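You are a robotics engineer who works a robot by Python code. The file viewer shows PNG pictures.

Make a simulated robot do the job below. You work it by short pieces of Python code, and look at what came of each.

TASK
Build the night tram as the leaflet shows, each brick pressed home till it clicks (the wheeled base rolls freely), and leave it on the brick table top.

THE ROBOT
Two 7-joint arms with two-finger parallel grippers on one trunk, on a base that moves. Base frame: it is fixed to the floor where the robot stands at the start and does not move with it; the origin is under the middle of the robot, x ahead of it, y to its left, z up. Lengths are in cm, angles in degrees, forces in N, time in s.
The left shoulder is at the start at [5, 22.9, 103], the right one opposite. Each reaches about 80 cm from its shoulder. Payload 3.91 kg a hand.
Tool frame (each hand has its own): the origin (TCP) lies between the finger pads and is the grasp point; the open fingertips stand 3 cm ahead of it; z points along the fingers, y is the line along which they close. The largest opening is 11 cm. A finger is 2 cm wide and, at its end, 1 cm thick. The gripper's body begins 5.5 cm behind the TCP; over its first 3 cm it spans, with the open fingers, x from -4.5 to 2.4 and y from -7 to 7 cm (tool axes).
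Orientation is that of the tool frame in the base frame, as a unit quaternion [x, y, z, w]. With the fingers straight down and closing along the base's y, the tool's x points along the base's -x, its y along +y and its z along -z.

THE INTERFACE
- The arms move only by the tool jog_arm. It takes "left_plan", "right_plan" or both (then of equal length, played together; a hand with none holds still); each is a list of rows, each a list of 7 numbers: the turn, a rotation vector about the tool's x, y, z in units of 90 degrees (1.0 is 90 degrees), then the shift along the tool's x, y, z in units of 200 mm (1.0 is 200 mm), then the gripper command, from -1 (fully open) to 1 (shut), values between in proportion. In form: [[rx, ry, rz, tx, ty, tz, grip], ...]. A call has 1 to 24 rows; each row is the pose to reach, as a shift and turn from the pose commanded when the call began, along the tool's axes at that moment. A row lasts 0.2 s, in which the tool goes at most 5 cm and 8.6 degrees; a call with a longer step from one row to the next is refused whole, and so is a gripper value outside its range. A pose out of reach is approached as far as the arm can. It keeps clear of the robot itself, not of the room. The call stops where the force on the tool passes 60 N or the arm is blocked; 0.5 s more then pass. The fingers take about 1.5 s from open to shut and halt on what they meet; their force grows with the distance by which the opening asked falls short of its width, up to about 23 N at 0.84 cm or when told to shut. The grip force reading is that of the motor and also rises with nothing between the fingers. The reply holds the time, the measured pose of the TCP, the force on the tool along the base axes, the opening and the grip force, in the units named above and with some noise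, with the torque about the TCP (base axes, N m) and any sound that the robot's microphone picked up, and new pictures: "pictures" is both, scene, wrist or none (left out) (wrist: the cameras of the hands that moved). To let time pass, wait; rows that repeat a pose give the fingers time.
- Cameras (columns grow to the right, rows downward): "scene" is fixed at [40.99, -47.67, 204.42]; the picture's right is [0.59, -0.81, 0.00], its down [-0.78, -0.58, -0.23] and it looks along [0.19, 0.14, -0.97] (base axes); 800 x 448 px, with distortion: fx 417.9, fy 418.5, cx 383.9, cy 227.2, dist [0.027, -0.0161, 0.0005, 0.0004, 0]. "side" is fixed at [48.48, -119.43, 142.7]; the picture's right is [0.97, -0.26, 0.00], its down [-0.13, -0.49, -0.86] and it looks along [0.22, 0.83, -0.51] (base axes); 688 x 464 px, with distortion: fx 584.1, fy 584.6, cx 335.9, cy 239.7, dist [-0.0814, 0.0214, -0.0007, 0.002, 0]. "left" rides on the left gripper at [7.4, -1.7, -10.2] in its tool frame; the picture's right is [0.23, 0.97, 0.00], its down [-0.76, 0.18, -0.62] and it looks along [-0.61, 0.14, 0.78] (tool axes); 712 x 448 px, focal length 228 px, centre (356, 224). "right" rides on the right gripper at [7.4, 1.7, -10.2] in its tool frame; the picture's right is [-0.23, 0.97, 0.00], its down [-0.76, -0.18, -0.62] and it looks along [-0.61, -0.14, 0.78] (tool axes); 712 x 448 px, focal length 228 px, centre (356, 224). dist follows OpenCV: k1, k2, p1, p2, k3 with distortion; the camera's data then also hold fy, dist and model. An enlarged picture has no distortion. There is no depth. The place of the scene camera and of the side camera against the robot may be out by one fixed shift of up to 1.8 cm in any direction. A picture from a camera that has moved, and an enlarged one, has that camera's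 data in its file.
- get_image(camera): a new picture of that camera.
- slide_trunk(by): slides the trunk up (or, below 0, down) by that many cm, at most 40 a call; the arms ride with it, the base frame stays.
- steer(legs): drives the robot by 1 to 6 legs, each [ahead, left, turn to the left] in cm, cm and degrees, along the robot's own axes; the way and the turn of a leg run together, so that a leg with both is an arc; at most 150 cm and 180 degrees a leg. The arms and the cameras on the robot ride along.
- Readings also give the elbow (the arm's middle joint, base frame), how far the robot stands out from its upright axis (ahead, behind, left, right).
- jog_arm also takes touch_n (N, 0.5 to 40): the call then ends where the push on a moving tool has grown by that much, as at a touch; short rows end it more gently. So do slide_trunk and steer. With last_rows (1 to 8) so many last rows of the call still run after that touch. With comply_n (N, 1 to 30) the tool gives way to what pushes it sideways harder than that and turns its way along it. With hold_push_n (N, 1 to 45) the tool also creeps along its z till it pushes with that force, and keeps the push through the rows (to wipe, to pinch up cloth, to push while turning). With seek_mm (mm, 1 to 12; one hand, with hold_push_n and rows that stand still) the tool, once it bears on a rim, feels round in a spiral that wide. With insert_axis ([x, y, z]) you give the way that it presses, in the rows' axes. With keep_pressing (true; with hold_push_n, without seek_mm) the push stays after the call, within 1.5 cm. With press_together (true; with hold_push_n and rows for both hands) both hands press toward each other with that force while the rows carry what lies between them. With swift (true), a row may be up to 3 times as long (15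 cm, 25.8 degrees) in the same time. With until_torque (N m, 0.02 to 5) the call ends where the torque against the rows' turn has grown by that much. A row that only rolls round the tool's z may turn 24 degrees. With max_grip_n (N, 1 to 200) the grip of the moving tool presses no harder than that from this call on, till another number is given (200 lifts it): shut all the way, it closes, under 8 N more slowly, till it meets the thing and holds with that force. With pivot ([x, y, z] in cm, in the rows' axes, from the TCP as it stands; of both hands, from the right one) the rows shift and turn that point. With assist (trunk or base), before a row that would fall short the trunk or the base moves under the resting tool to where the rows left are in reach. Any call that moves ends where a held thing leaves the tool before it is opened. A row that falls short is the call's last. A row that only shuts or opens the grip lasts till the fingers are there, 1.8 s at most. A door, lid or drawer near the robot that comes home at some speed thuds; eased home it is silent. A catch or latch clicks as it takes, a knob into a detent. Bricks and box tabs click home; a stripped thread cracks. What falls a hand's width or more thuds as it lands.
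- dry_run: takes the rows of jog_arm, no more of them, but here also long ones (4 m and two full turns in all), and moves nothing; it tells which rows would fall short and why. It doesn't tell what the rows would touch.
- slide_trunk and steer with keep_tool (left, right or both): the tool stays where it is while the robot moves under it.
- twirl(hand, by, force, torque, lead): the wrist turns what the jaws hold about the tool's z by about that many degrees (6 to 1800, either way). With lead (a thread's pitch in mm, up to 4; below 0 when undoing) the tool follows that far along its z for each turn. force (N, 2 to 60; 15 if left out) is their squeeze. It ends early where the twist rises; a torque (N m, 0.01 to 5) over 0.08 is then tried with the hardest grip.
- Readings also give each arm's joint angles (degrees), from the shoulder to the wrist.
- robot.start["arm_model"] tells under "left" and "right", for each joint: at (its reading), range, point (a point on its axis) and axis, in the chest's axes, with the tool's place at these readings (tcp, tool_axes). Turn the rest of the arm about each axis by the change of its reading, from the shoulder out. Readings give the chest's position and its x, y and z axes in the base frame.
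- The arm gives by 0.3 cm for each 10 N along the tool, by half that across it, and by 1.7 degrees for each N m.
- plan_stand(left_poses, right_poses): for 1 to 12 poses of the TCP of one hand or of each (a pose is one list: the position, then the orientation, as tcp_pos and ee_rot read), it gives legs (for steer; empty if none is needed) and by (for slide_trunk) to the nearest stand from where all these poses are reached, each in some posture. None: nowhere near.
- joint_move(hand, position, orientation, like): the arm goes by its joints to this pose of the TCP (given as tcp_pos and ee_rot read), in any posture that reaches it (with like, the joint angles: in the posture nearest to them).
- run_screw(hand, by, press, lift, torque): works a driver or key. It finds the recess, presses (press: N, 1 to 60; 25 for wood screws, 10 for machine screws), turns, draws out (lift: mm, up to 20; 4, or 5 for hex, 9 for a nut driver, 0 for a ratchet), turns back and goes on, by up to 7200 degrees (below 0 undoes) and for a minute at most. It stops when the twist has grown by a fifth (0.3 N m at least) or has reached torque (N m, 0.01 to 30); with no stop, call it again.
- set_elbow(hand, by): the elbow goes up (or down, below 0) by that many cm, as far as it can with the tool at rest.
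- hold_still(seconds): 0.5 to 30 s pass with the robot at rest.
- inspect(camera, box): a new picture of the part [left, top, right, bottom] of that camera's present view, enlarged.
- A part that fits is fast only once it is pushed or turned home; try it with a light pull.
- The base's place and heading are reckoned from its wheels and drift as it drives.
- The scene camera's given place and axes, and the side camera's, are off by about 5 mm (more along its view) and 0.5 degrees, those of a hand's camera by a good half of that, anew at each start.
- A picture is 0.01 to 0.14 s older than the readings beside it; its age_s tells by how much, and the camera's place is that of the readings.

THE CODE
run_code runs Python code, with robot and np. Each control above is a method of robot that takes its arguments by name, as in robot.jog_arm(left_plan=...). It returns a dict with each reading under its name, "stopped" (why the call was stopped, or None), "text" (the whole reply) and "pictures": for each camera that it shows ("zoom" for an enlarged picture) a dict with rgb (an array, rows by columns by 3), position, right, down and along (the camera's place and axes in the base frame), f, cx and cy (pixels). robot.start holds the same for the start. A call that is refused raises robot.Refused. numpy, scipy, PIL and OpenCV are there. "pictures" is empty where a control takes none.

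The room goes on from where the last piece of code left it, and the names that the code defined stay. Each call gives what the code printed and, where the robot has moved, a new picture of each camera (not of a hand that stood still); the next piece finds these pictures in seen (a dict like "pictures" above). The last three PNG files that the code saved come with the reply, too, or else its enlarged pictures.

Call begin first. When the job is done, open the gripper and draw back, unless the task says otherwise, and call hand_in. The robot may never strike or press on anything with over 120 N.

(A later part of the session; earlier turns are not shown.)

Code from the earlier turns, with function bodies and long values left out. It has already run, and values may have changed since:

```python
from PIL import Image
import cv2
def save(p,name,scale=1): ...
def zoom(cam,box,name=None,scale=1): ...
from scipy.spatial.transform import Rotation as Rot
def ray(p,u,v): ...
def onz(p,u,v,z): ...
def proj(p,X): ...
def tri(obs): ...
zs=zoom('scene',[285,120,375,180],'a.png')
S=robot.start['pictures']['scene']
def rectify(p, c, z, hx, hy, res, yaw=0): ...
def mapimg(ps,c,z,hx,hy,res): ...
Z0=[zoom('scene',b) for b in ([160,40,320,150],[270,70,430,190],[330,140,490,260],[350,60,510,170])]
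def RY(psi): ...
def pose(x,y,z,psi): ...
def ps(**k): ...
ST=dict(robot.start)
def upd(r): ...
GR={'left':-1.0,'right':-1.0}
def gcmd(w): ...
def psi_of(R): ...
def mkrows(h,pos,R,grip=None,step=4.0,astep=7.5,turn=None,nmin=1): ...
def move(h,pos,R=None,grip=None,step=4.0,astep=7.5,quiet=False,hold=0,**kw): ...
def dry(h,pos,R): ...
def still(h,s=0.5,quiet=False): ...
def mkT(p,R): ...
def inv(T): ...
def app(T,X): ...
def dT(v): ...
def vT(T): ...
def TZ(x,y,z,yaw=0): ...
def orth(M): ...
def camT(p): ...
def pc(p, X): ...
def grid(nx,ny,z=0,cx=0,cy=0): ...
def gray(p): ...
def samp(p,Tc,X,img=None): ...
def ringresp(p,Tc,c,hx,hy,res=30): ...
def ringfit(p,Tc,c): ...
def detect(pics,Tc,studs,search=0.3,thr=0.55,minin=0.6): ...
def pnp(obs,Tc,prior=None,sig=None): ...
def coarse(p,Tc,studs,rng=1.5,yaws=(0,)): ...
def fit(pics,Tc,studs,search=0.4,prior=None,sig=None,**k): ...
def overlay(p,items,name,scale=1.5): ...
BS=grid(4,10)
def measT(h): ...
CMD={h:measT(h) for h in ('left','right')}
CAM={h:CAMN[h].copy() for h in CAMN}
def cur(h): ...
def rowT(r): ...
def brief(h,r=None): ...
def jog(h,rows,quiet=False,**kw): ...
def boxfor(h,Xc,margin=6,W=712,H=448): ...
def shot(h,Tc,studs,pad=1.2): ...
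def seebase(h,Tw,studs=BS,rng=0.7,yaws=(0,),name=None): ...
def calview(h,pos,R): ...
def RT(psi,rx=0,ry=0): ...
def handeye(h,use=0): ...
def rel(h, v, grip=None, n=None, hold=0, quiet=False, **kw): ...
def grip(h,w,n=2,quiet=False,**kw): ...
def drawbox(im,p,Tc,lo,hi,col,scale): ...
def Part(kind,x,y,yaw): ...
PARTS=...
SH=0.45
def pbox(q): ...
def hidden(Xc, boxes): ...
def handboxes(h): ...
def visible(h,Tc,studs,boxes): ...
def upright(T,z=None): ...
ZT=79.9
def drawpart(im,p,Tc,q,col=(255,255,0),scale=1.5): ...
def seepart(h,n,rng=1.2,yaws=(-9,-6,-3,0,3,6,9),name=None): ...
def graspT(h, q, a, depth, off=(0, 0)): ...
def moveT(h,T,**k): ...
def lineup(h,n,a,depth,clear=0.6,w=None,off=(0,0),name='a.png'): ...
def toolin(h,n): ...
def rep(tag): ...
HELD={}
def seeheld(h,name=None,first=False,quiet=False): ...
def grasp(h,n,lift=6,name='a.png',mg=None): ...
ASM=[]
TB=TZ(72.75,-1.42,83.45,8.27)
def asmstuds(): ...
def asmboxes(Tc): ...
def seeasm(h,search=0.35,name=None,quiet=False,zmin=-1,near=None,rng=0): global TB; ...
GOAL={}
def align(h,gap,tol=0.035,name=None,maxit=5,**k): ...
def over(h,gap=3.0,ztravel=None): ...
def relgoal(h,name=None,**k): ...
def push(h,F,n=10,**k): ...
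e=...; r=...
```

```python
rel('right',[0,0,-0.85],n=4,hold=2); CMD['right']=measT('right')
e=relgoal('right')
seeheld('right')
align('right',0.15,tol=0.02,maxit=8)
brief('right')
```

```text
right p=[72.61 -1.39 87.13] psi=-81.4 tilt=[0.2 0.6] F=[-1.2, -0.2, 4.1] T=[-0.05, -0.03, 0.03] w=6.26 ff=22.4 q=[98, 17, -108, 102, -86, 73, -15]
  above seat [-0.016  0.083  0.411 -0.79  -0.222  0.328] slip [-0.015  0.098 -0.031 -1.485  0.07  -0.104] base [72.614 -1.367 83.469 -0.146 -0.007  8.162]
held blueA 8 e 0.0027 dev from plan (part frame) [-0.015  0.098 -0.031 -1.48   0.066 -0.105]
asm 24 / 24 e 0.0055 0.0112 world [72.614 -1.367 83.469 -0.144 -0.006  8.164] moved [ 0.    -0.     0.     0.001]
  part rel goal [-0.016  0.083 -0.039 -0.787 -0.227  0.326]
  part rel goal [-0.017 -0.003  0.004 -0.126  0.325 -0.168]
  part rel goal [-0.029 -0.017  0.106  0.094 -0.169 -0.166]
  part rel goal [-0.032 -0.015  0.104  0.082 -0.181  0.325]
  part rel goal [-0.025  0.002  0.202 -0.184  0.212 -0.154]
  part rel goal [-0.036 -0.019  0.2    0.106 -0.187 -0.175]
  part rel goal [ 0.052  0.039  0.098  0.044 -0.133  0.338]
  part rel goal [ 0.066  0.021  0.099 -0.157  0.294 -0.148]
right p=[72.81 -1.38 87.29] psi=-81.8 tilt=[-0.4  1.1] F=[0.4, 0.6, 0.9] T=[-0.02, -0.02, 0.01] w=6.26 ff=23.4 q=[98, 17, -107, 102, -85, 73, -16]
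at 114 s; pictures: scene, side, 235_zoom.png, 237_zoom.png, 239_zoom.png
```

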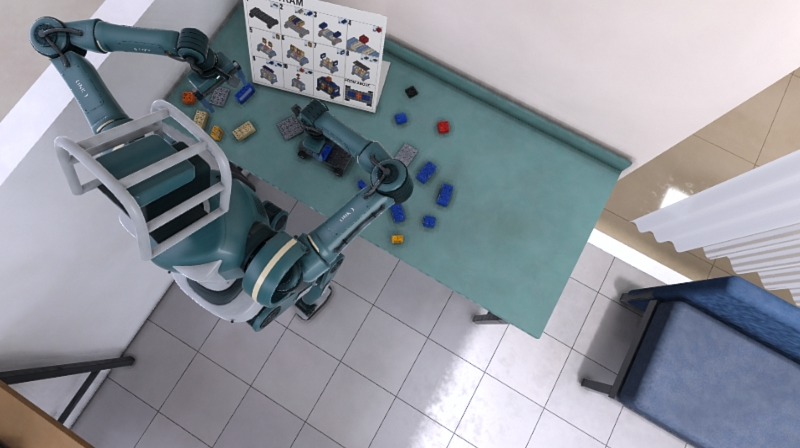

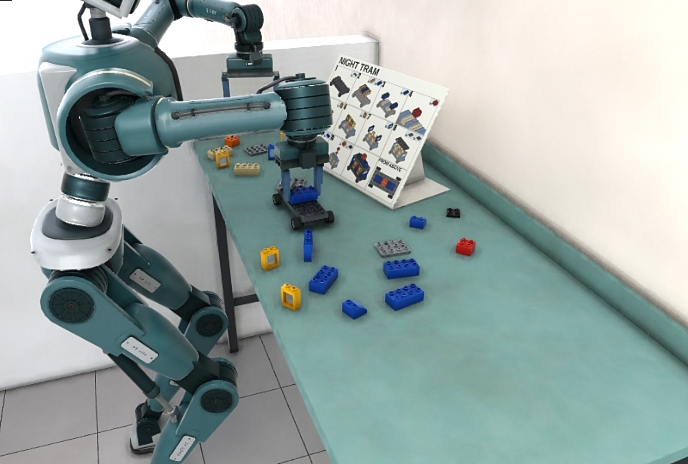

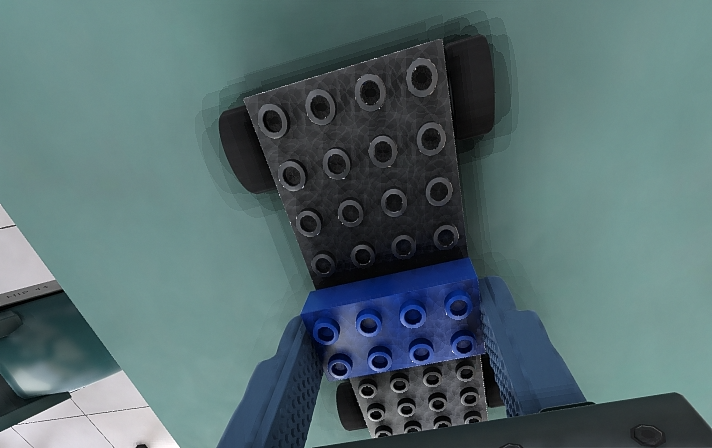

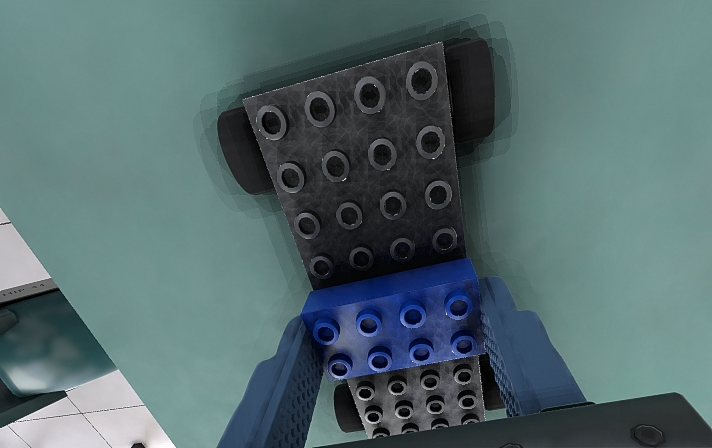

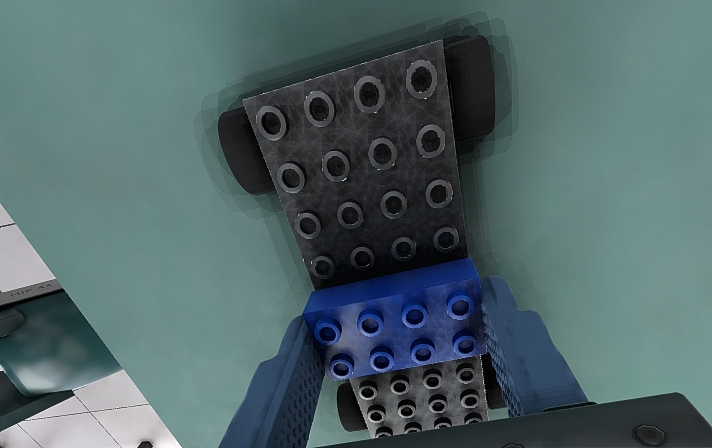

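```python
def align(h,gap=0.12,tol=0.022,name=None,maxit=7,stroke=0.8,bias=(0,0),ytol=0.3,**k):
    n,Tt=HELD[h];L=GOAL[n]@TZ(bias[0],bias[1],0)
    for it in range(maxit):
        Bt=seeasm(h,name=name,quiet=it>0,**k)
        e=vT(inv(Bt@L)@Tt)
        bot=app(inv(Bt@L)@Tt,[0,0,-SH-PARTS[n]['h']])
        print('  bottom xy',bot[:2],'gap %.3f'%(e[2]-SH),'ang',e[3:])
        if it>0 and np.abs(bot[:2]).max()<tol and abs(e[2]-SH-gap)<0.1 and abs(e[5])<ytol and np.abs(e[3:5]).max()<0.5: return True
        if it==maxit-1: return False
        D=Bt@L@TZ(0,0,SH+gap)@inv(Tt);v=vT(D)
        dn=-Bt[:3,2]
        if it>0:
            ang=v[3:].copy()
            if np.abs(e[3:5]).max()<0.25 and abs(e[5])<0.12:
                v=np.r_[-(Bt@L)[:3,:3]@np.r_[bot[:2],e[2]-SH-gap],0,0,0]
        top=v.copy();top[:3]-=dn*stroke
        rows=[]
        m=max(2,int(np.linalg.norm(top[:3])/0.8)+1)
        pts=[top*j/m for j in range(1,m+1)]+[top]+[top+(v-top)*j/4 for j in range(1,5)]+[v]*2
        r=jog(h,[list(p[3:]/90)+list(p[:3]/20)+[GR[h]] for p in pts],quiet=True)
        assert not r['stopped']
ok=align('right',name='a.png');print(ok)
r=rel('right',[0,0,1.0],n=16,touch_n=6,hold=2)
relgoal('right',name='a.png');
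```

```text
asm 24 / 24 e 0.0046 0.0096 world [72.648 -1.313 83.514 -0.032 -0.092  8.313] moved [-0.002  0.    -0.002  0.009]
  bottom xy [0.056 0.014] gap 0.101 ang [-0.147  0.288 -0.158]
  bottom xy [ 0.029 -0.03 ] gap 0.099 ang [ 0.069 -0.251 -0.164]
  bottom xy [-0.084 -0.041] gap 0.214 ang [-0.166  0.308  0.334]
  bottom xy [0.031 0.007] gap 0.095 ang [ 0.116 -0.171 -0.184]
  bottom xy [ 0.028 -0.006] gap 0.152 ang [ 0.134 -0.192 -0.187]
  bottom xy [-0.036  0.015] gap -0.000 ang [-0.132  0.261  0.314]
  bottom xy [0.056 0.005] gap 0.204 ang [ 0.039 -0.061  0.049]
False
right p=[72.72 -1.49 87.09] psi=-81.6 tilt=[-0.1  1.3] F=[-0.6, 0.1, 0.6] T=[0.03, -0.07, 0.0] w=6.26 ff=22.7 q=[97, 17, -107, 102, -86, 73, -15] STOP:stopped in row 11 (right hand): the force on the tool changed by as much as was asked; the commanded pose now lies on the row's line, as far along as the tool got | stopped in row 11 (right hand): the force on the tool changed by as much as was asked; the commanded pose now lies on the row's line, as far along as the tool got
  above seat [ 0.007 -0.041  0.334  0.059 -0.096  0.048] slip [-0.015  0.097 -0.032 -1.448  0.022 -0.094] base [72.676 -1.335 83.506 -0.214  0.007  8.294]
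at 128 s; pictures: scene, side, a.png
```

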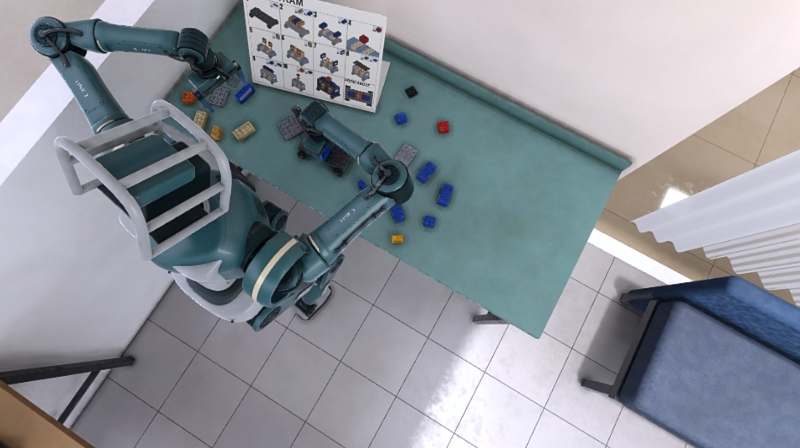

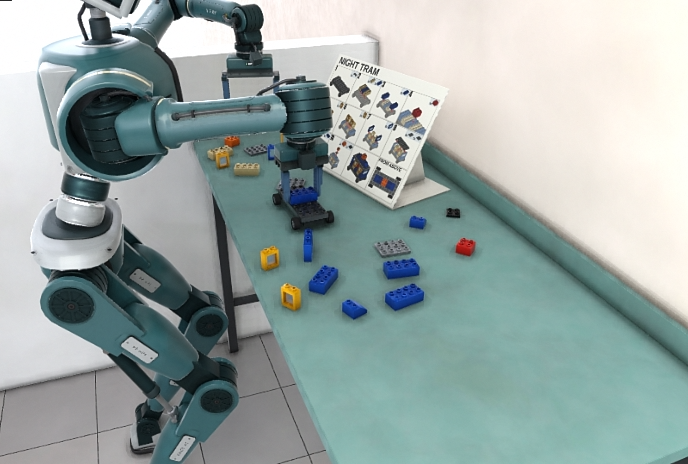

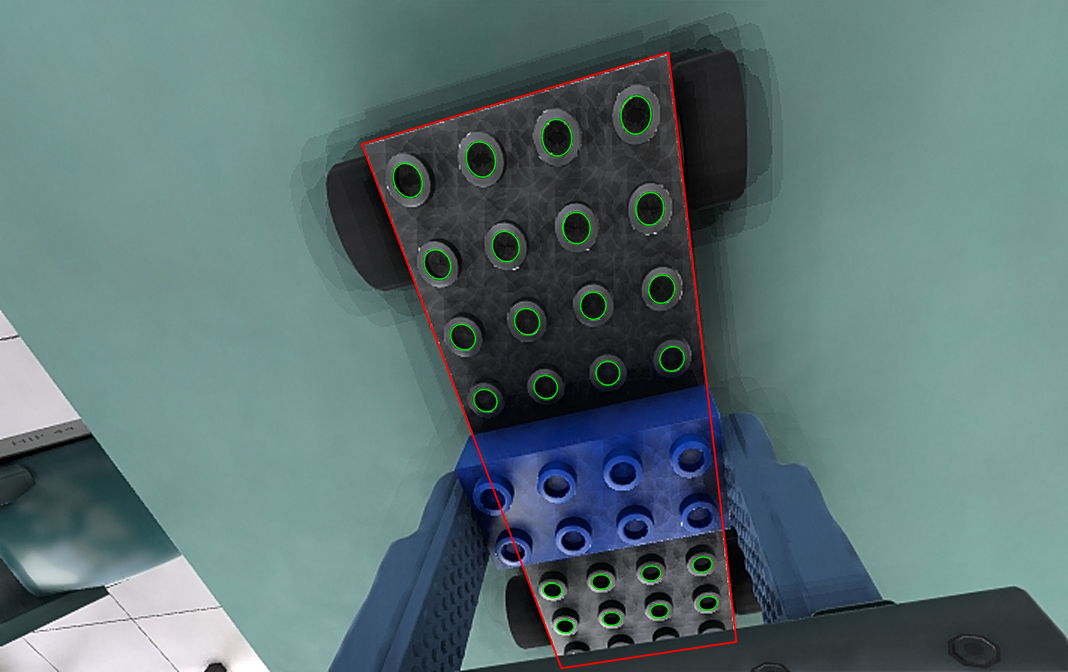

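```python
r=push('right',12,8); e=relgoal('right')
if e[2]>0.06: r=push('right',20,8); e=relgoal('right')
if e[2]>0.06 and e[2]<0.36: r=push('right',28,8); e=relgoal('right')
zoom('side',[275,175,335,220],'b.png',1.5);
```

```text
right p=[72.61 -1.29 87.14] psi=-81.6 tilt=[-0.1  1.5] F=[-2.6, -0.7, 12.4] T=[-0.03, 0.04, -0.01] w=6.26 ff=22.5 q=[97, 17, -107, 102, -86, 73, -15]
  above seat [ 0.009 -0.043  0.313  0.168 -0.139  0.074] slip [-0.016  0.098 -0.03  -1.44   0.008 -0.086] base [72.561 -1.127 83.579 -0.156  0.029  8.276]
right p=[72.6  -1.25 87.1 ] psi=-81.6 tilt=[-0.   1.7] F=[-2.1, -0.9, 18.4] T=[0.03, 0.01, -0.05] w=6.26 ff=23.3 q=[97, 17, -107, 102, -86, 73, -15]
  above seat [ 0.007 -0.047  0.277  0.36  -0.2    0.078] slip [-0.016  0.099 -0.029 -1.426  0.002 -0.084] base [72.555 -1.073 83.578 -0.094 -0.009  8.272]
right p=[72.73 -1.08 86.77] psi=-81.6 tilt=[0.  1.6] F=[-2.7, -0.5, 26.9] T=[-0.08, 0.15, -0.05] w=6.26 ff=23.3 q=[96, 17, -107, 102, -87, 73, -15] | heard: click
  above seat [ 0.006 -0.041  0.011  0.211 -0.164  0.059] slip [-0.015  0.1   -0.023 -1.525  0.056 -0.087] base [72.692 -0.911 83.519 -0.126 -0.069  8.287]
at 134 s; pictures: scene, right, side, b.png
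```

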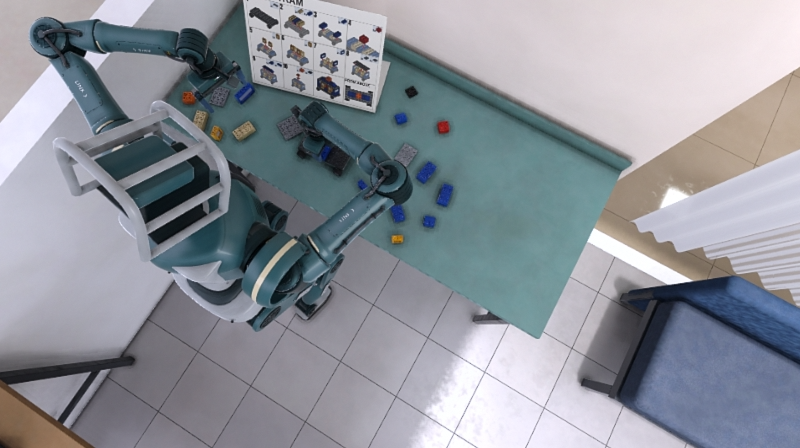

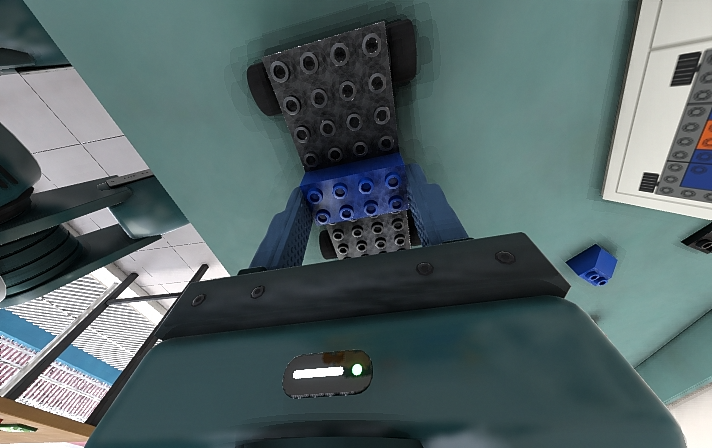

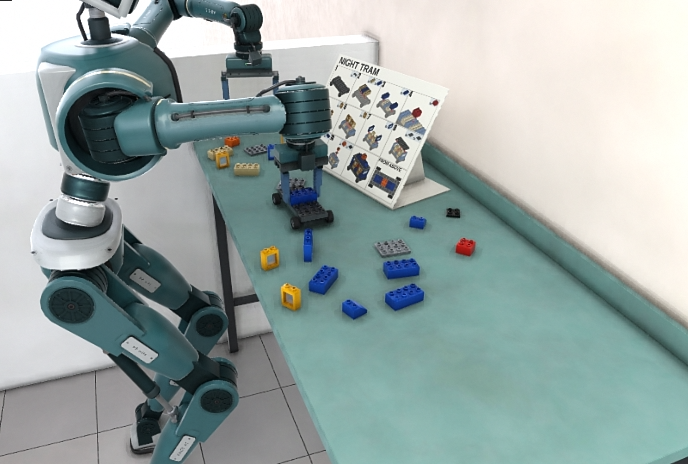

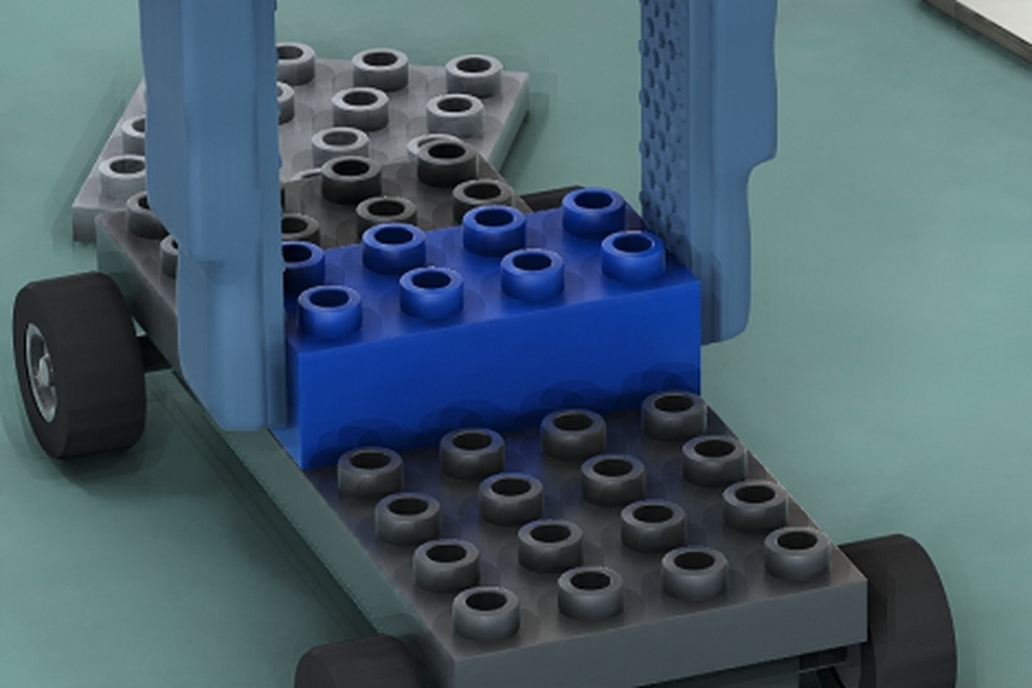

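```python
def Fz(h): return ST[h+'_contact_force'][2]
def unload(h):
    for i in range(4):
        f=Fz(h)
        if f<3.5: break
        rel(h,[0,0,-min(0.04*(f-1.5),1.5)],n=3,hold=2,quiet=True)
    CMD[h]=measT(h); print('  unloaded F',ST[h+'_contact_force'])
def release(h,extra=1.2,up=4.0,placed=True):
    n,Tt=HELD[h];q=PARTS[n]
    unload(h)
    grip(h,q['span']+extra,n=2,quiet=True)
    del HELD[h]
    if placed: ASM.append((n,GOAL[n]))
    r=rel(h,[0,0,-up],n=int(up/0.7)+1,hold=1)
def check(h,n,name=None):
    # seat of a placed part relative to the rest of the model
    global ASM
    q=PARTS[n];keep=ASM
    Bt=seeasm(h,name=name,search=0.45)
    Tc=inv(CAM[h])@Bt
    st=asmstuds();own=np.array([np.linalg.norm(app(GOAL[n],q['studs'])-s,axis=1).min()<.01 for s in st])
    vs=visible(h,Tc,st[~own],asmboxes(Tc));p=shot(h,Tc,np.vstack([vs,st[own]]),pad=1.2)
    T1,o1,e1=fit([p],Tc,vs,search=0.2,prior=Tc,sig=[5,5,.5,.5,.5,10])
    p2=shot(h,Tc@GOAL[n],q['studs'],pad=2)
    T2,o2,e2=fit([p2],Tc@GOAL[n],q['studs'],search=0.3,prior=T1@GOAL[n],sig=[5,5,1,1,1,10])
    print('  seat of',n,None if T2 is None else vT(inv(T1@GOAL[n])@T2),len(o1),len(o2))
release('right')
check('right','blueA','a.png')
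```

```text
!! off command by [-0.283 -0.072  1.028  0.     0.     0.   ]
  unloaded F [-1.9, 0.5, 1.4]
right p=[72.72 -1.56 90.79] psi=-81.7 tilt=[-0.1  1.6] F=[1.0, -0.6, -0.3] T=[0.01, -0.03, -0.03] w=7.67 ff=0.1 q=[100, 19, -104, 103, -83, 76, -16]
asm 36 / 36 e 0.0083 0.0245 world [72.664 -1.261 83.52   0.253  0.046  8.201] moved [-0.078 -0.343  0.001 -0.086]
  seat of blueA [ 0.012 -0.032  0.028  0.413 -0.138  0.063] 28 8
at 139 s; pictures: scene, right, side, a.png
```

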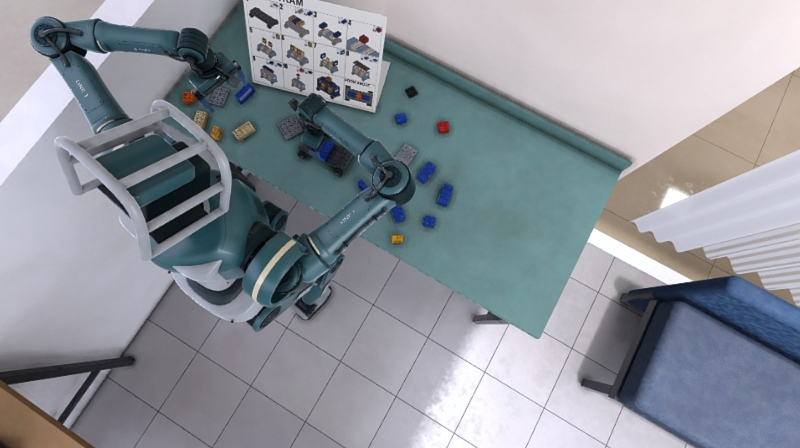

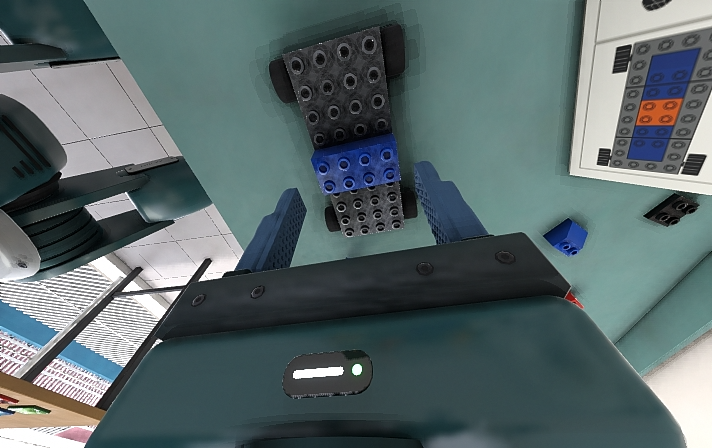

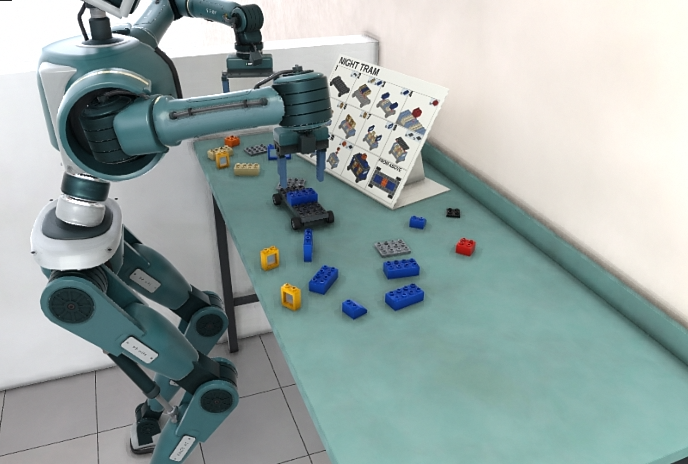

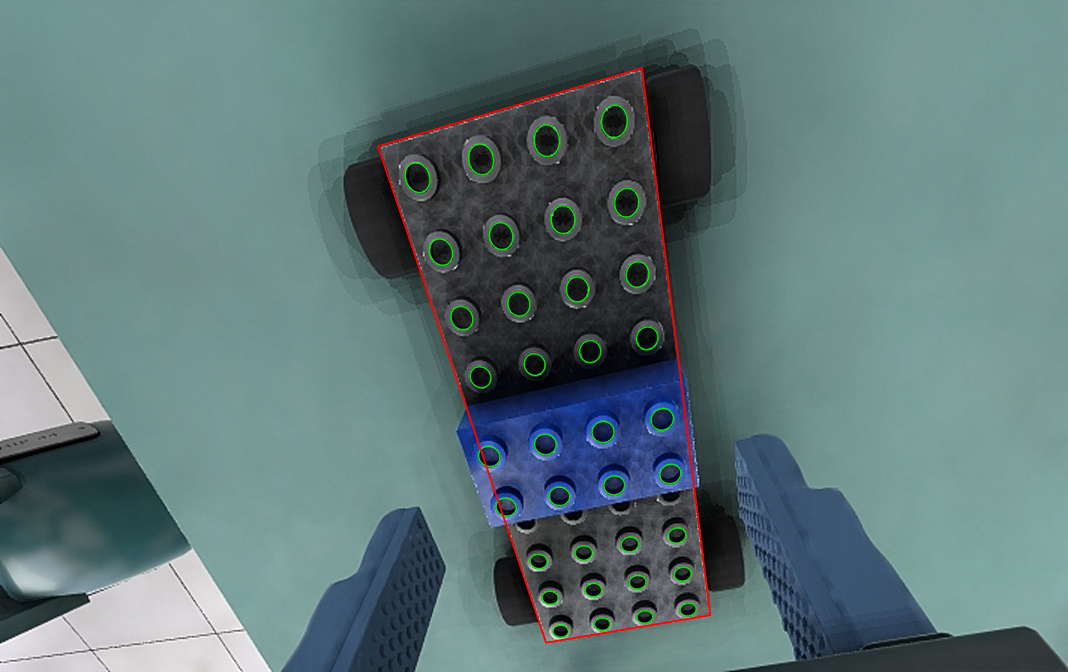

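```python
CAM['left'][2,3]+=0.22
move('right',[73,-8,95],-85,quiet=True)
move('right',[86,-30,92],-90)
Tb0=TZ(72.74,-1.41,83.49,8.27)
Tc=inv(camT(zs))@TZ(72.9,-1.1,82.8,9)
sc,Tc=coarse(zs,Tc,BS,1.5,(-1,0,1));Tc,obs,e=fit([zs],Tc,BS,prior=Tc,sig=[5,5,5,.3,.3,5]);Tsb=camT(zs)@Tc;print(len(obs),e.mean(),vT(Tsb))
SC=camT(zs).copy();SC[:3,3]+=Tb0[:3,3]-Tsb[:3,3]
# guesses read from the map drawn at z=81 (stud pattern centres)
def frommap(x,y,z):
    o=np.array(S['position']);P=np.array([x,y,81.0]);zz=z-(Tb0[2,3]-Tsb[2,3]);P=o+(P-o)*(zz-o[2])/(81-o[2]);return P[:2]+(Tb0-Tsb)[:2,3]
G0=dict(tanA=('b24',64,25.4,-12),tanB=('b24',58,39.3,27),yA=('w2',58.5,32.4,14),yB=('w2',78.7,44.7,2),wL=('w4',74.8,34.8,-2),g34L=('p34',68.6,39.3,18),g44=('p44',73.6,13.7,-20),orange=('b22',62.4,47.4,35),
 blueB=('b24',87.3,-30.3,0),blueC=('b24',84.7,-39.1,14),blueD=('b24',71.7,-30.1,-128),g34R=('p34',88.2,-21.8,1),wR=('w4',71.7,-18.1,75),yC=('w2',63.2,-21.4,18),yD=('w2',64.8,-35.3,-54),red=('b22',103.5,-25.7,42),black=('p22',107.1,-10.2,-22),slA=('sl',97.4,-13.3,-30),slB=('sl',74.3,-40.5,-60))
tiles=[]
for n,(k,x,y,yaw) in G0.items():
    q=Part(k,0,0,0);z=ZT+q['h']+SH;c=frommap(x,y,z);T=TZ(c[0],c[1],z,yaw)
    if k=='sl': T=T@TZ(0,0.8,0)
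    Tc=inv(SC)@T
    p=min(Z0,key=lambda p:np.abs((pc(p,Tc[:3,3])-[400,224])/[400,224]).max())
    sc,Tc=coarse(p,Tc,q['studs'],0.7,range(-9,10,3));Tc2,obs,e=fit([p],Tc,q['studs'],search=.25,prior=Tc,sig=[5,5,.02,.05,.05,30],minin=0.4,thr=0.4)
    if Tc2 is not None: Tc=Tc2
    q['T']=upright(SC@Tc);PARTS[n]=q;print(n,round(sc,2),len(obs),vT(q['T'])[[0,1,2,5]])
    im=overlay(p,[(Tc,q['studs'],obs,(0,255,0))],None,2);drawpart(im,p,Tc,q,scale=2);u,v=(pc(p,Tc[:3,3])*2).astype(int)
    im=np.pad(im,((110,110),(110,110),(0,0)));t=im[v:v+220,u:u+220].copy();cv2.putText(t,n,(3,16),0,.6,(255,255,255),1);tiles.append(t)
tiles+=[np.zeros_like(t)]*(20-len(tiles))
Image.fromarray(np.vstack([np.hstack(tiles[i:i+5]) for i in range(0,20,5)])).save('a.png')
```

```text
right p=[ 85.91 -30.04  91.86] psi=-90.1 tilt=[ 0.2 -0.2] F=[0.2, 0.8, -0.4] T=[0.01, 0.0, 0.0] w=7.67 ff=0.1 q=[100, 47, -106, 81, -82, 82, -58]
40 0.0019144303842589458 [73.387 -1.421 83.596 -0.083 -0.518  8.823]
tanA 0.8 8 [ 63.159  24.684  82.27  -15.194]
tanB 0.54 6 [57.355 38.226 82.269 24.254]
yA 0.79 2 [57.322 30.514 84.19  18.408]
yB 0.8 2 [77.13  42.646 84.19  -1.849]
wL 0.78 4 [73.247 32.616 84.191 -4.442]
g34L 0.77 12 [67.952 39.51  80.988 19.966]
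g44 0.78 16 [ 72.993  13.824  80.989 -23.119]
orange 0.8 4 [61.495 46.71  82.27  36.03 ]
blueB 0.78 8 [ 86.224 -30.405  82.274  -1.67 ]
blueC 0.8 8 [ 83.595 -39.305  82.274  16.153]
blueD 0.81 8 [  70.705  -30.376   82.272 -128.679]
g34R 0.76 12 [ 87.512 -21.692  80.995   2.126]
wR 0.82 4 [ 70.213 -18.947  84.19   75.363]
yC 0.84 2 [ 61.859 -22.     84.19   23.051]
yD 0.81 2 [ 63.403 -35.656  84.19  -51.692]
red 0.83 4 [102.111 -25.978  82.271  44.959]
black 0.69 4 [106.627 -10.18   80.991 -23.529]
slA 0.79 2 [ 96.698 -12.945  82.27  -34.442]
slB 0.84 2 [ 73.931 -40.162  82.27  -65.126]
at 141 s; pictures: scene, right, side, a.png
```

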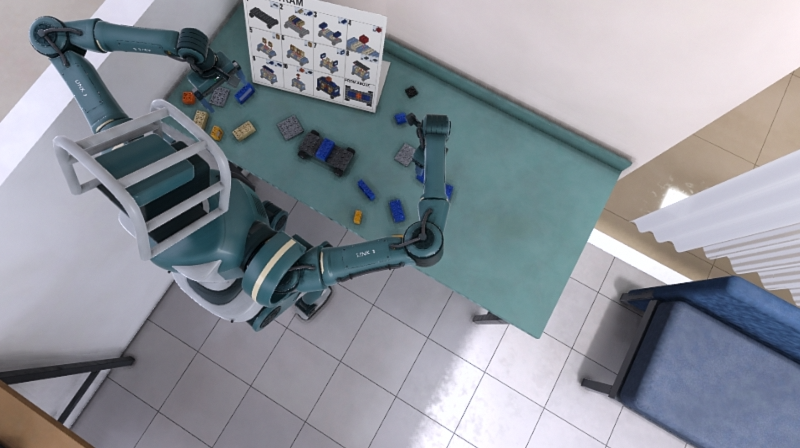

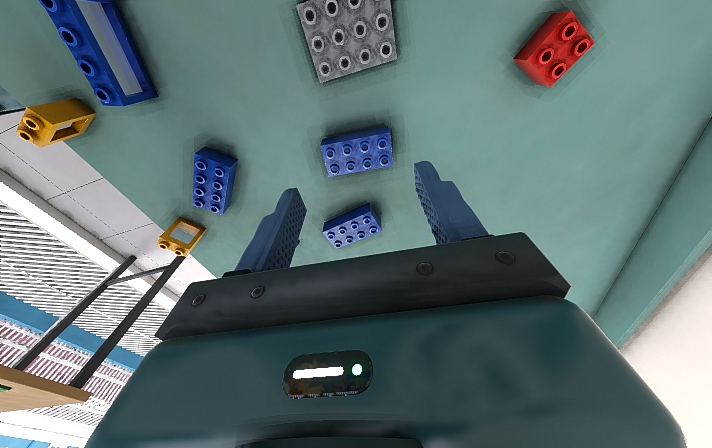

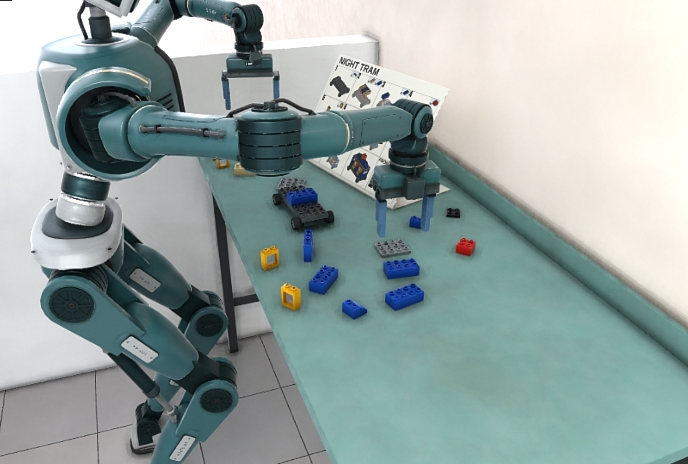

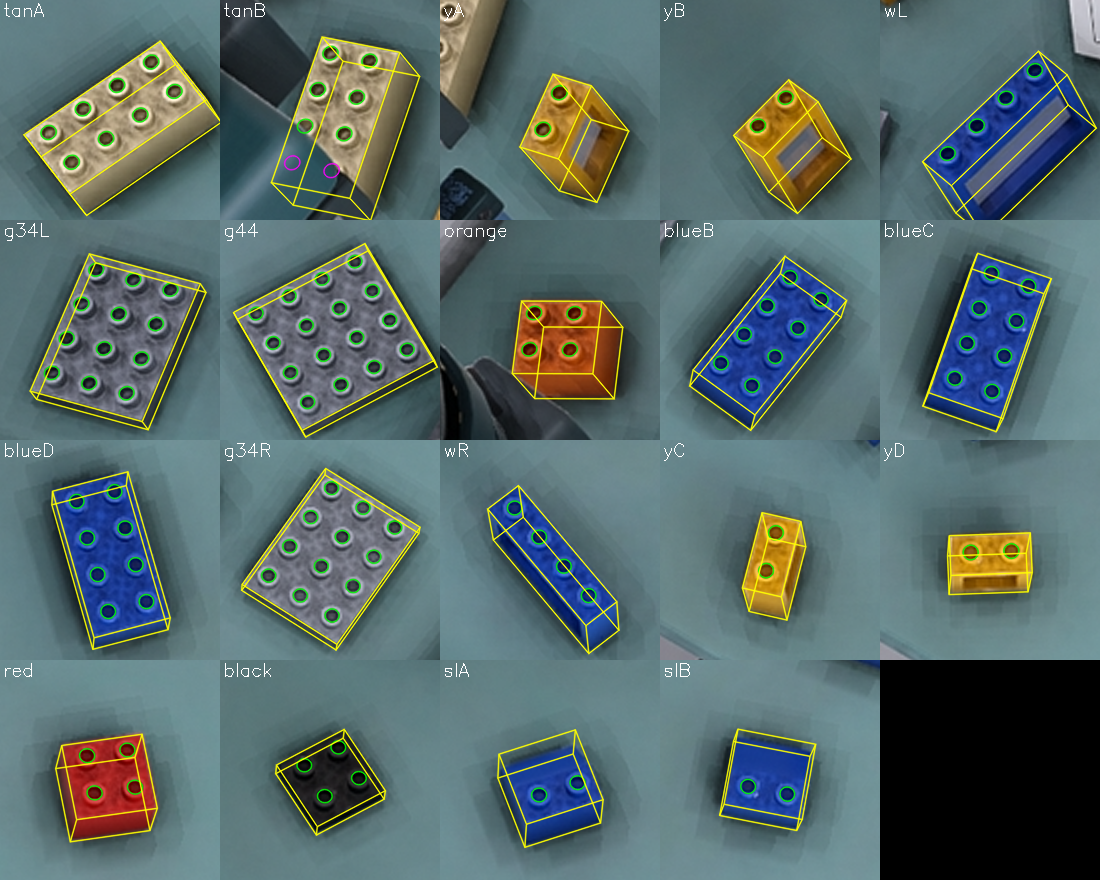

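```python
zz=zoom('scene',[0,0,300,220])
for uv in [(330,305),(580,10),(80,620),(0,505),(435,0)]: print(uv,onz(zz,uv[0]/1.5,uv[1]/1.5,104.5))
for uv in [(615,305),(850,20)]: print('foot',onz(zz,uv[0]/1.5,uv[1]/1.5,80))
def elb():
    e=np.array(ST['left_elbow']);yw=49.5+(e[0]-50)*0.09
    return round(float(np.hypot(max(yw-e[1],0),max(e[2]-104.5,0))),1),e
print(elb())
move('left',[64,24,95],75);print(elb())
move('left',[63.2,24.7,91],75);print(elb())
```

```text
(330, 305) [ 39.511  53.063 104.5  ]
(580, 10) [ 74.128  56.497 104.5  ]
(80, 620) [  7.621  48.712 104.5  ]
(0, 505) [ 10.426  61.67  104.5  ]
(435, 0) [ 67.049  67.972 104.5  ]
foot [57.228 53.125 80.   ]
foot [99.441 56.349 80.   ]
(16.3, array([ 48.55,  50.02, 120.85]))
left p=[63.96 23.83 94.98] psi=74.9 tilt=[-0.1  0.3] F=[-0.6, -0.4, 0.8] T=[0.0, 0.02, 0.0] w=11.0 ff=0.1 q=[127, 64, -124, 136, -79, 79, -39]
(15.0, array([ 50.71,  49.94, 119.49]))
left p=[63.09 24.65 90.99] psi=75.0 tilt=[-0.2  0.3] F=[0.6, -0.2, 0.4] T=[0.0, -0.03, 0.03] w=11.0 ff=0.1 q=[120, 67, -125, 138, -87, 77, -38]
(12.3, array([ 49.89,  50.59, 116.76]))
at 143 s; pictures: scene, left, side, 280_zoom.png
```

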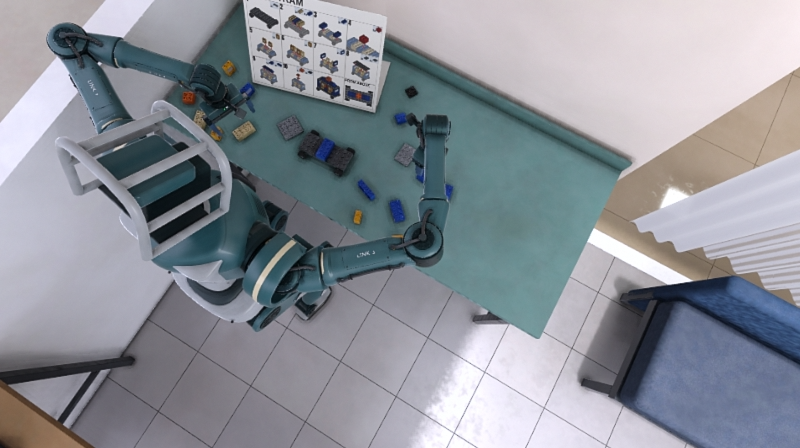

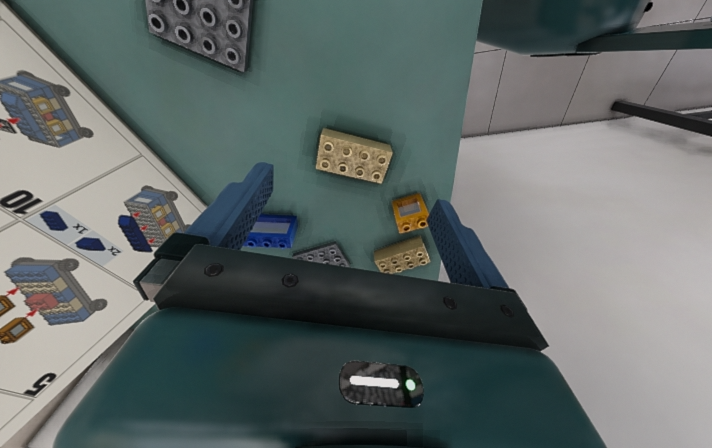

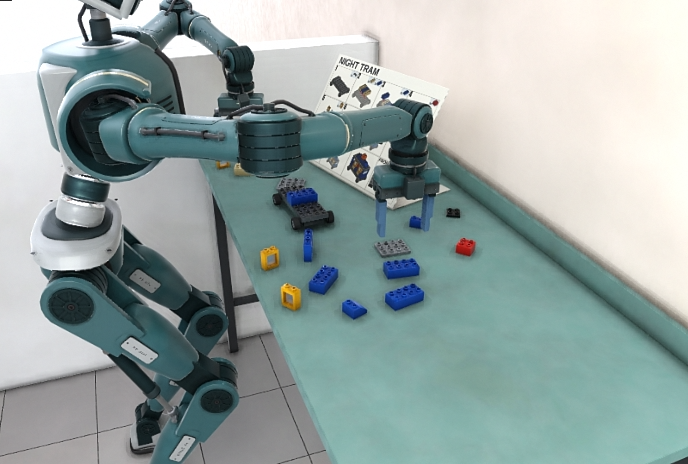

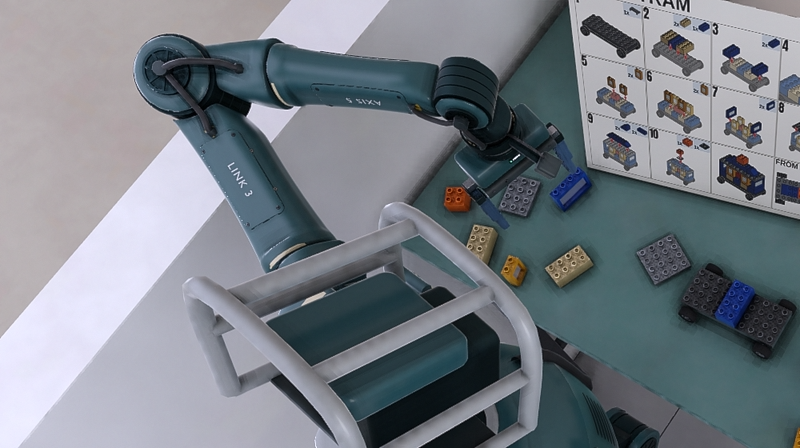

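```python
def elb():
    e=np.array(ST['left_elbow']);yw=52.5+(e[0]-50)*0.09
    return round(float(np.hypot(max(yw-e[1],0),max(e[2]-104.5,0))),1),e
def sync():
    for h in CMD: CMD[h]=measT(h)
r=upd(robot.slide_trunk(by=10,keep_tool='both'));print(r['stopped'],ST['chest position']);sync();brief('left');brief('right');print(elb())
lineup('left','tanA',90,1.35);print(elb())
```

```text
None [32.37, 0.17, 120.96]
left p=[63.14 24.66 90.84] psi=75.0 tilt=[-0.1  0.2] F=[0.0, 0.5, -0.5] T=[0.01, 0.0, 0.0] w=11.0 ff=0.0 q=[103, 62, -131, 133, -106, 65, -33]
right p=[ 85.92 -30.01  91.84] psi=-90.2 tilt=[ 0.2 -0.3] F=[0.0, -0.7, -0.1] T=[0.03, 0.02, -0.01] w=7.67 ff=0.1 q=[91, 44, -110, 78, -85, 71, -58]
(19.1, array([ 53.43,  49.68, 123.34]))
tanA n 8 / 8 e 0.0019 world [ 63.305  24.894  82.121   0.041   0.03  -15.786]
tanA n 8 / 8 e 0.0026 world [ 63.266  24.921  82.079   0.119   0.013 -16.149]
  err [-0.016  0.059  0.092 -0.052 -0.075  0.428]
tanA n 8 / 8 e 0.0028 world [ 63.29   24.888  82.127   0.128   0.051 -15.982]
  err [ 0.021 -0.012 -0.02  -0.006 -0.04  -0.114]
left p=[63.34 24.88 85.89] psi=74.1 tilt=[-0.  -0.2] F=[0.3, 0.2, 0.0] T=[0.0, 0.04, -0.01] w=8.01 ff=0.2 q=[96, 62, -129, 130, -111, 63, -34]
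(15.3, array([ 53.76,  49.31, 119.42]))
at 147 s; pictures: scene, left, side, a.png
```

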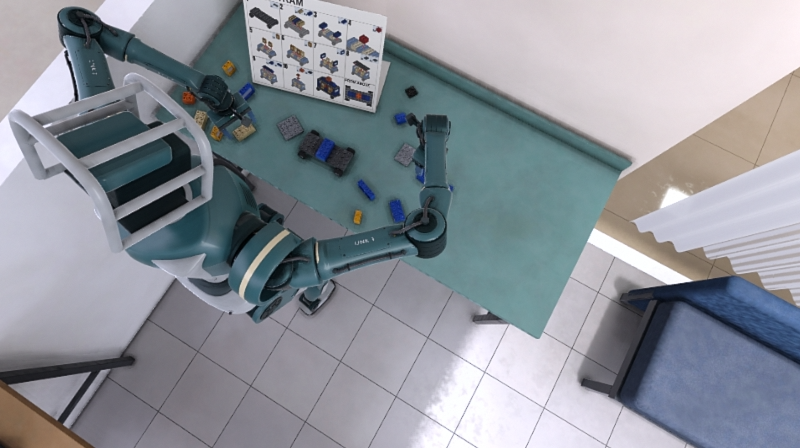

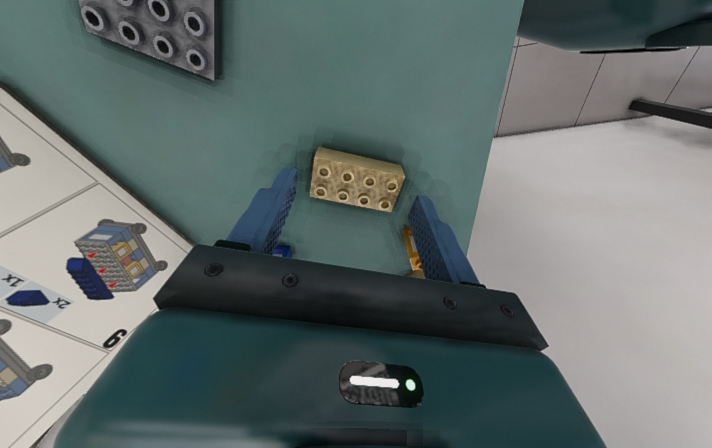

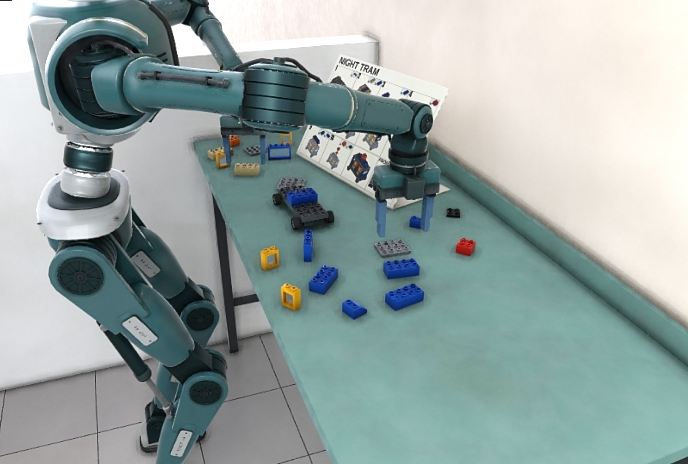

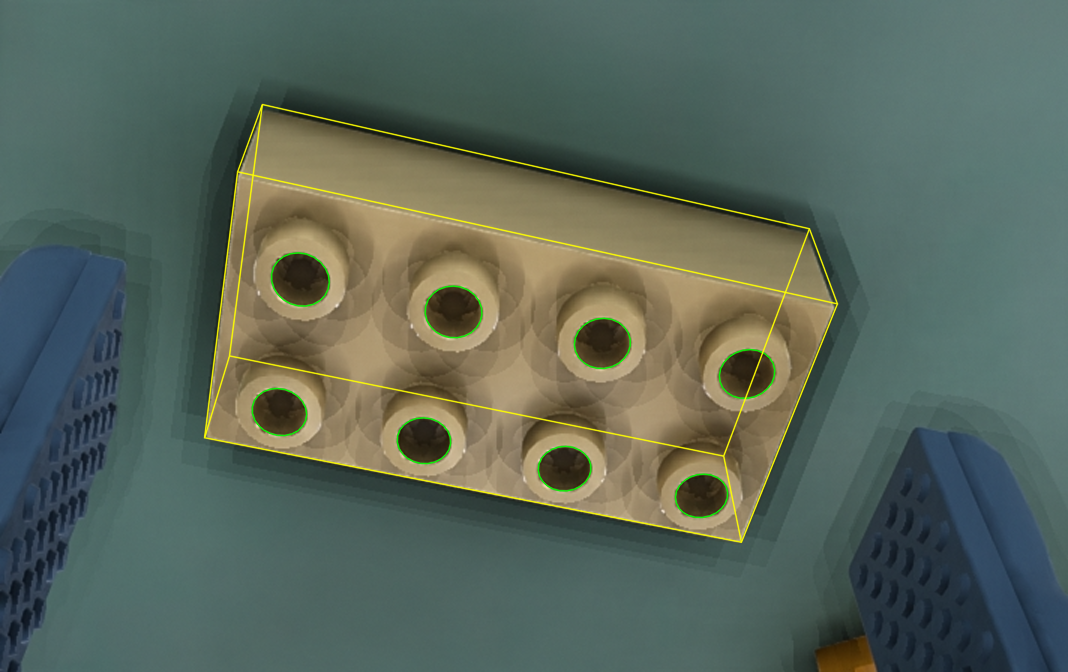

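```python
grasp('left','tanA',lift=8,name=None)
GOAL['tanA']=TZ(0,3.2,1.92)
over('left',3.0)
seeheld('left')
seeasm('left',search=0.5,name='a.png')
def coarse_to(h,gap,bias=(0,0),touch=None,**k):
    n,Tt=HELD[h];Bt=seeasm(h,quiet=True,**k)
    v=vT(Bt@GOAL[n]@TZ(bias[0],bias[1],SH+gap)@inv(Tt))
    return rel(h,v,n=max(2,int(np.linalg.norm(v[:3])/0.4)+1),hold=2,quiet=True,**({} if touch is None else dict(touch_n=touch)))
coarse_to('left',2.4,(0,0.2));relgoal('left')
coarse_to('left',0.6,(0,0.2),touch=4);relgoal('left','b.png');
```

```text
tanA n 8 / 8 e 0.002 world [ 63.291  24.887  82.128   0.093   0.02  -16.005]
left p=[63.18 24.89 83.34] psi=74.1 tilt=[ 0.1 -0.2] F=[-0.8, 0.6, 0.2] T=[0.01, -0.02, 0.0] w=8.01 ff=0.0 q=[92, 60, -130, 127, -115, 60, -32]
tanA n 8 / 8 e 0.0029 world [ 63.393  24.868  82.199   0.149   0.023 -15.899]
  before closing [0.13  0.017 0.093 0.179 0.089 0.089]
left p=[63.18 24.88 83.33] psi=74.1 tilt=[ 0.1 -0.2] F=[-0.6, 0.7, -0.5] T=[0.01, 0.03, -0.04] w=6.28 ff=23.0 q=[92, 60, -130, 127, -115, 60, -32]
left p=[63.18 24.88 83.33] psi=74.1 tilt=[ 0.1 -0.2] F=[-0.6, 0.2, -0.3] T=[0.01, -0.01, -0.02] w=6.28 ff=23.0 q=[92, 60, -130, 127, -115, 60, -32]
left p=[63.2  24.91 91.5 ] psi=74.1 tilt=[ 0.1 -0.2] F=[0.8, -0.7, -0.7] T=[0.0, -0.06, 0.02] w=6.28 ff=22.6 q=[102, 66, -124, 135, -103, 70, -37]
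held tanA 8 e 0.0016 dev from plan (part frame) [-0.023  0.031  0.097  0.632  0.315  0.202]
left p=[72.22  1.89 90.13] psi=98.0 tilt=[ 0.5 -0.7] F=[0.3, -0.9, -0.1] T=[0.02, 0.01, 0.0] w=6.28 ff=22.8 q=[89, 18, -108, 102, -95, 72, 3]
held tanA 8 e 0.0025 dev from plan (part frame) [-0.025  0.029  0.102  0.658  0.08   0.003]
asm 20 / 21 e 0.0031 0.0061 world [72.715 -1.295 83.48   0.466  0.279  8.543] moved [ 0.045 -0.04  -0.04   0.341]
  above seat [0.084 0.264 2.776 0.122 0.027 0.072] slip [-0.024  0.032  0.099  0.622  0.143  0.069] base [72.639 -1.346 83.563  0.351  0.193  8.511]
  above seat [0.097 0.162 1.094 0.194 0.059 0.057] slip [-0.024  0.031  0.101  0.645  0.127  0.022] base [72.592 -1.335 83.566  0.246  0.082  8.433]
at 157 s; pictures: scene, left, side, a.png, b.png
```

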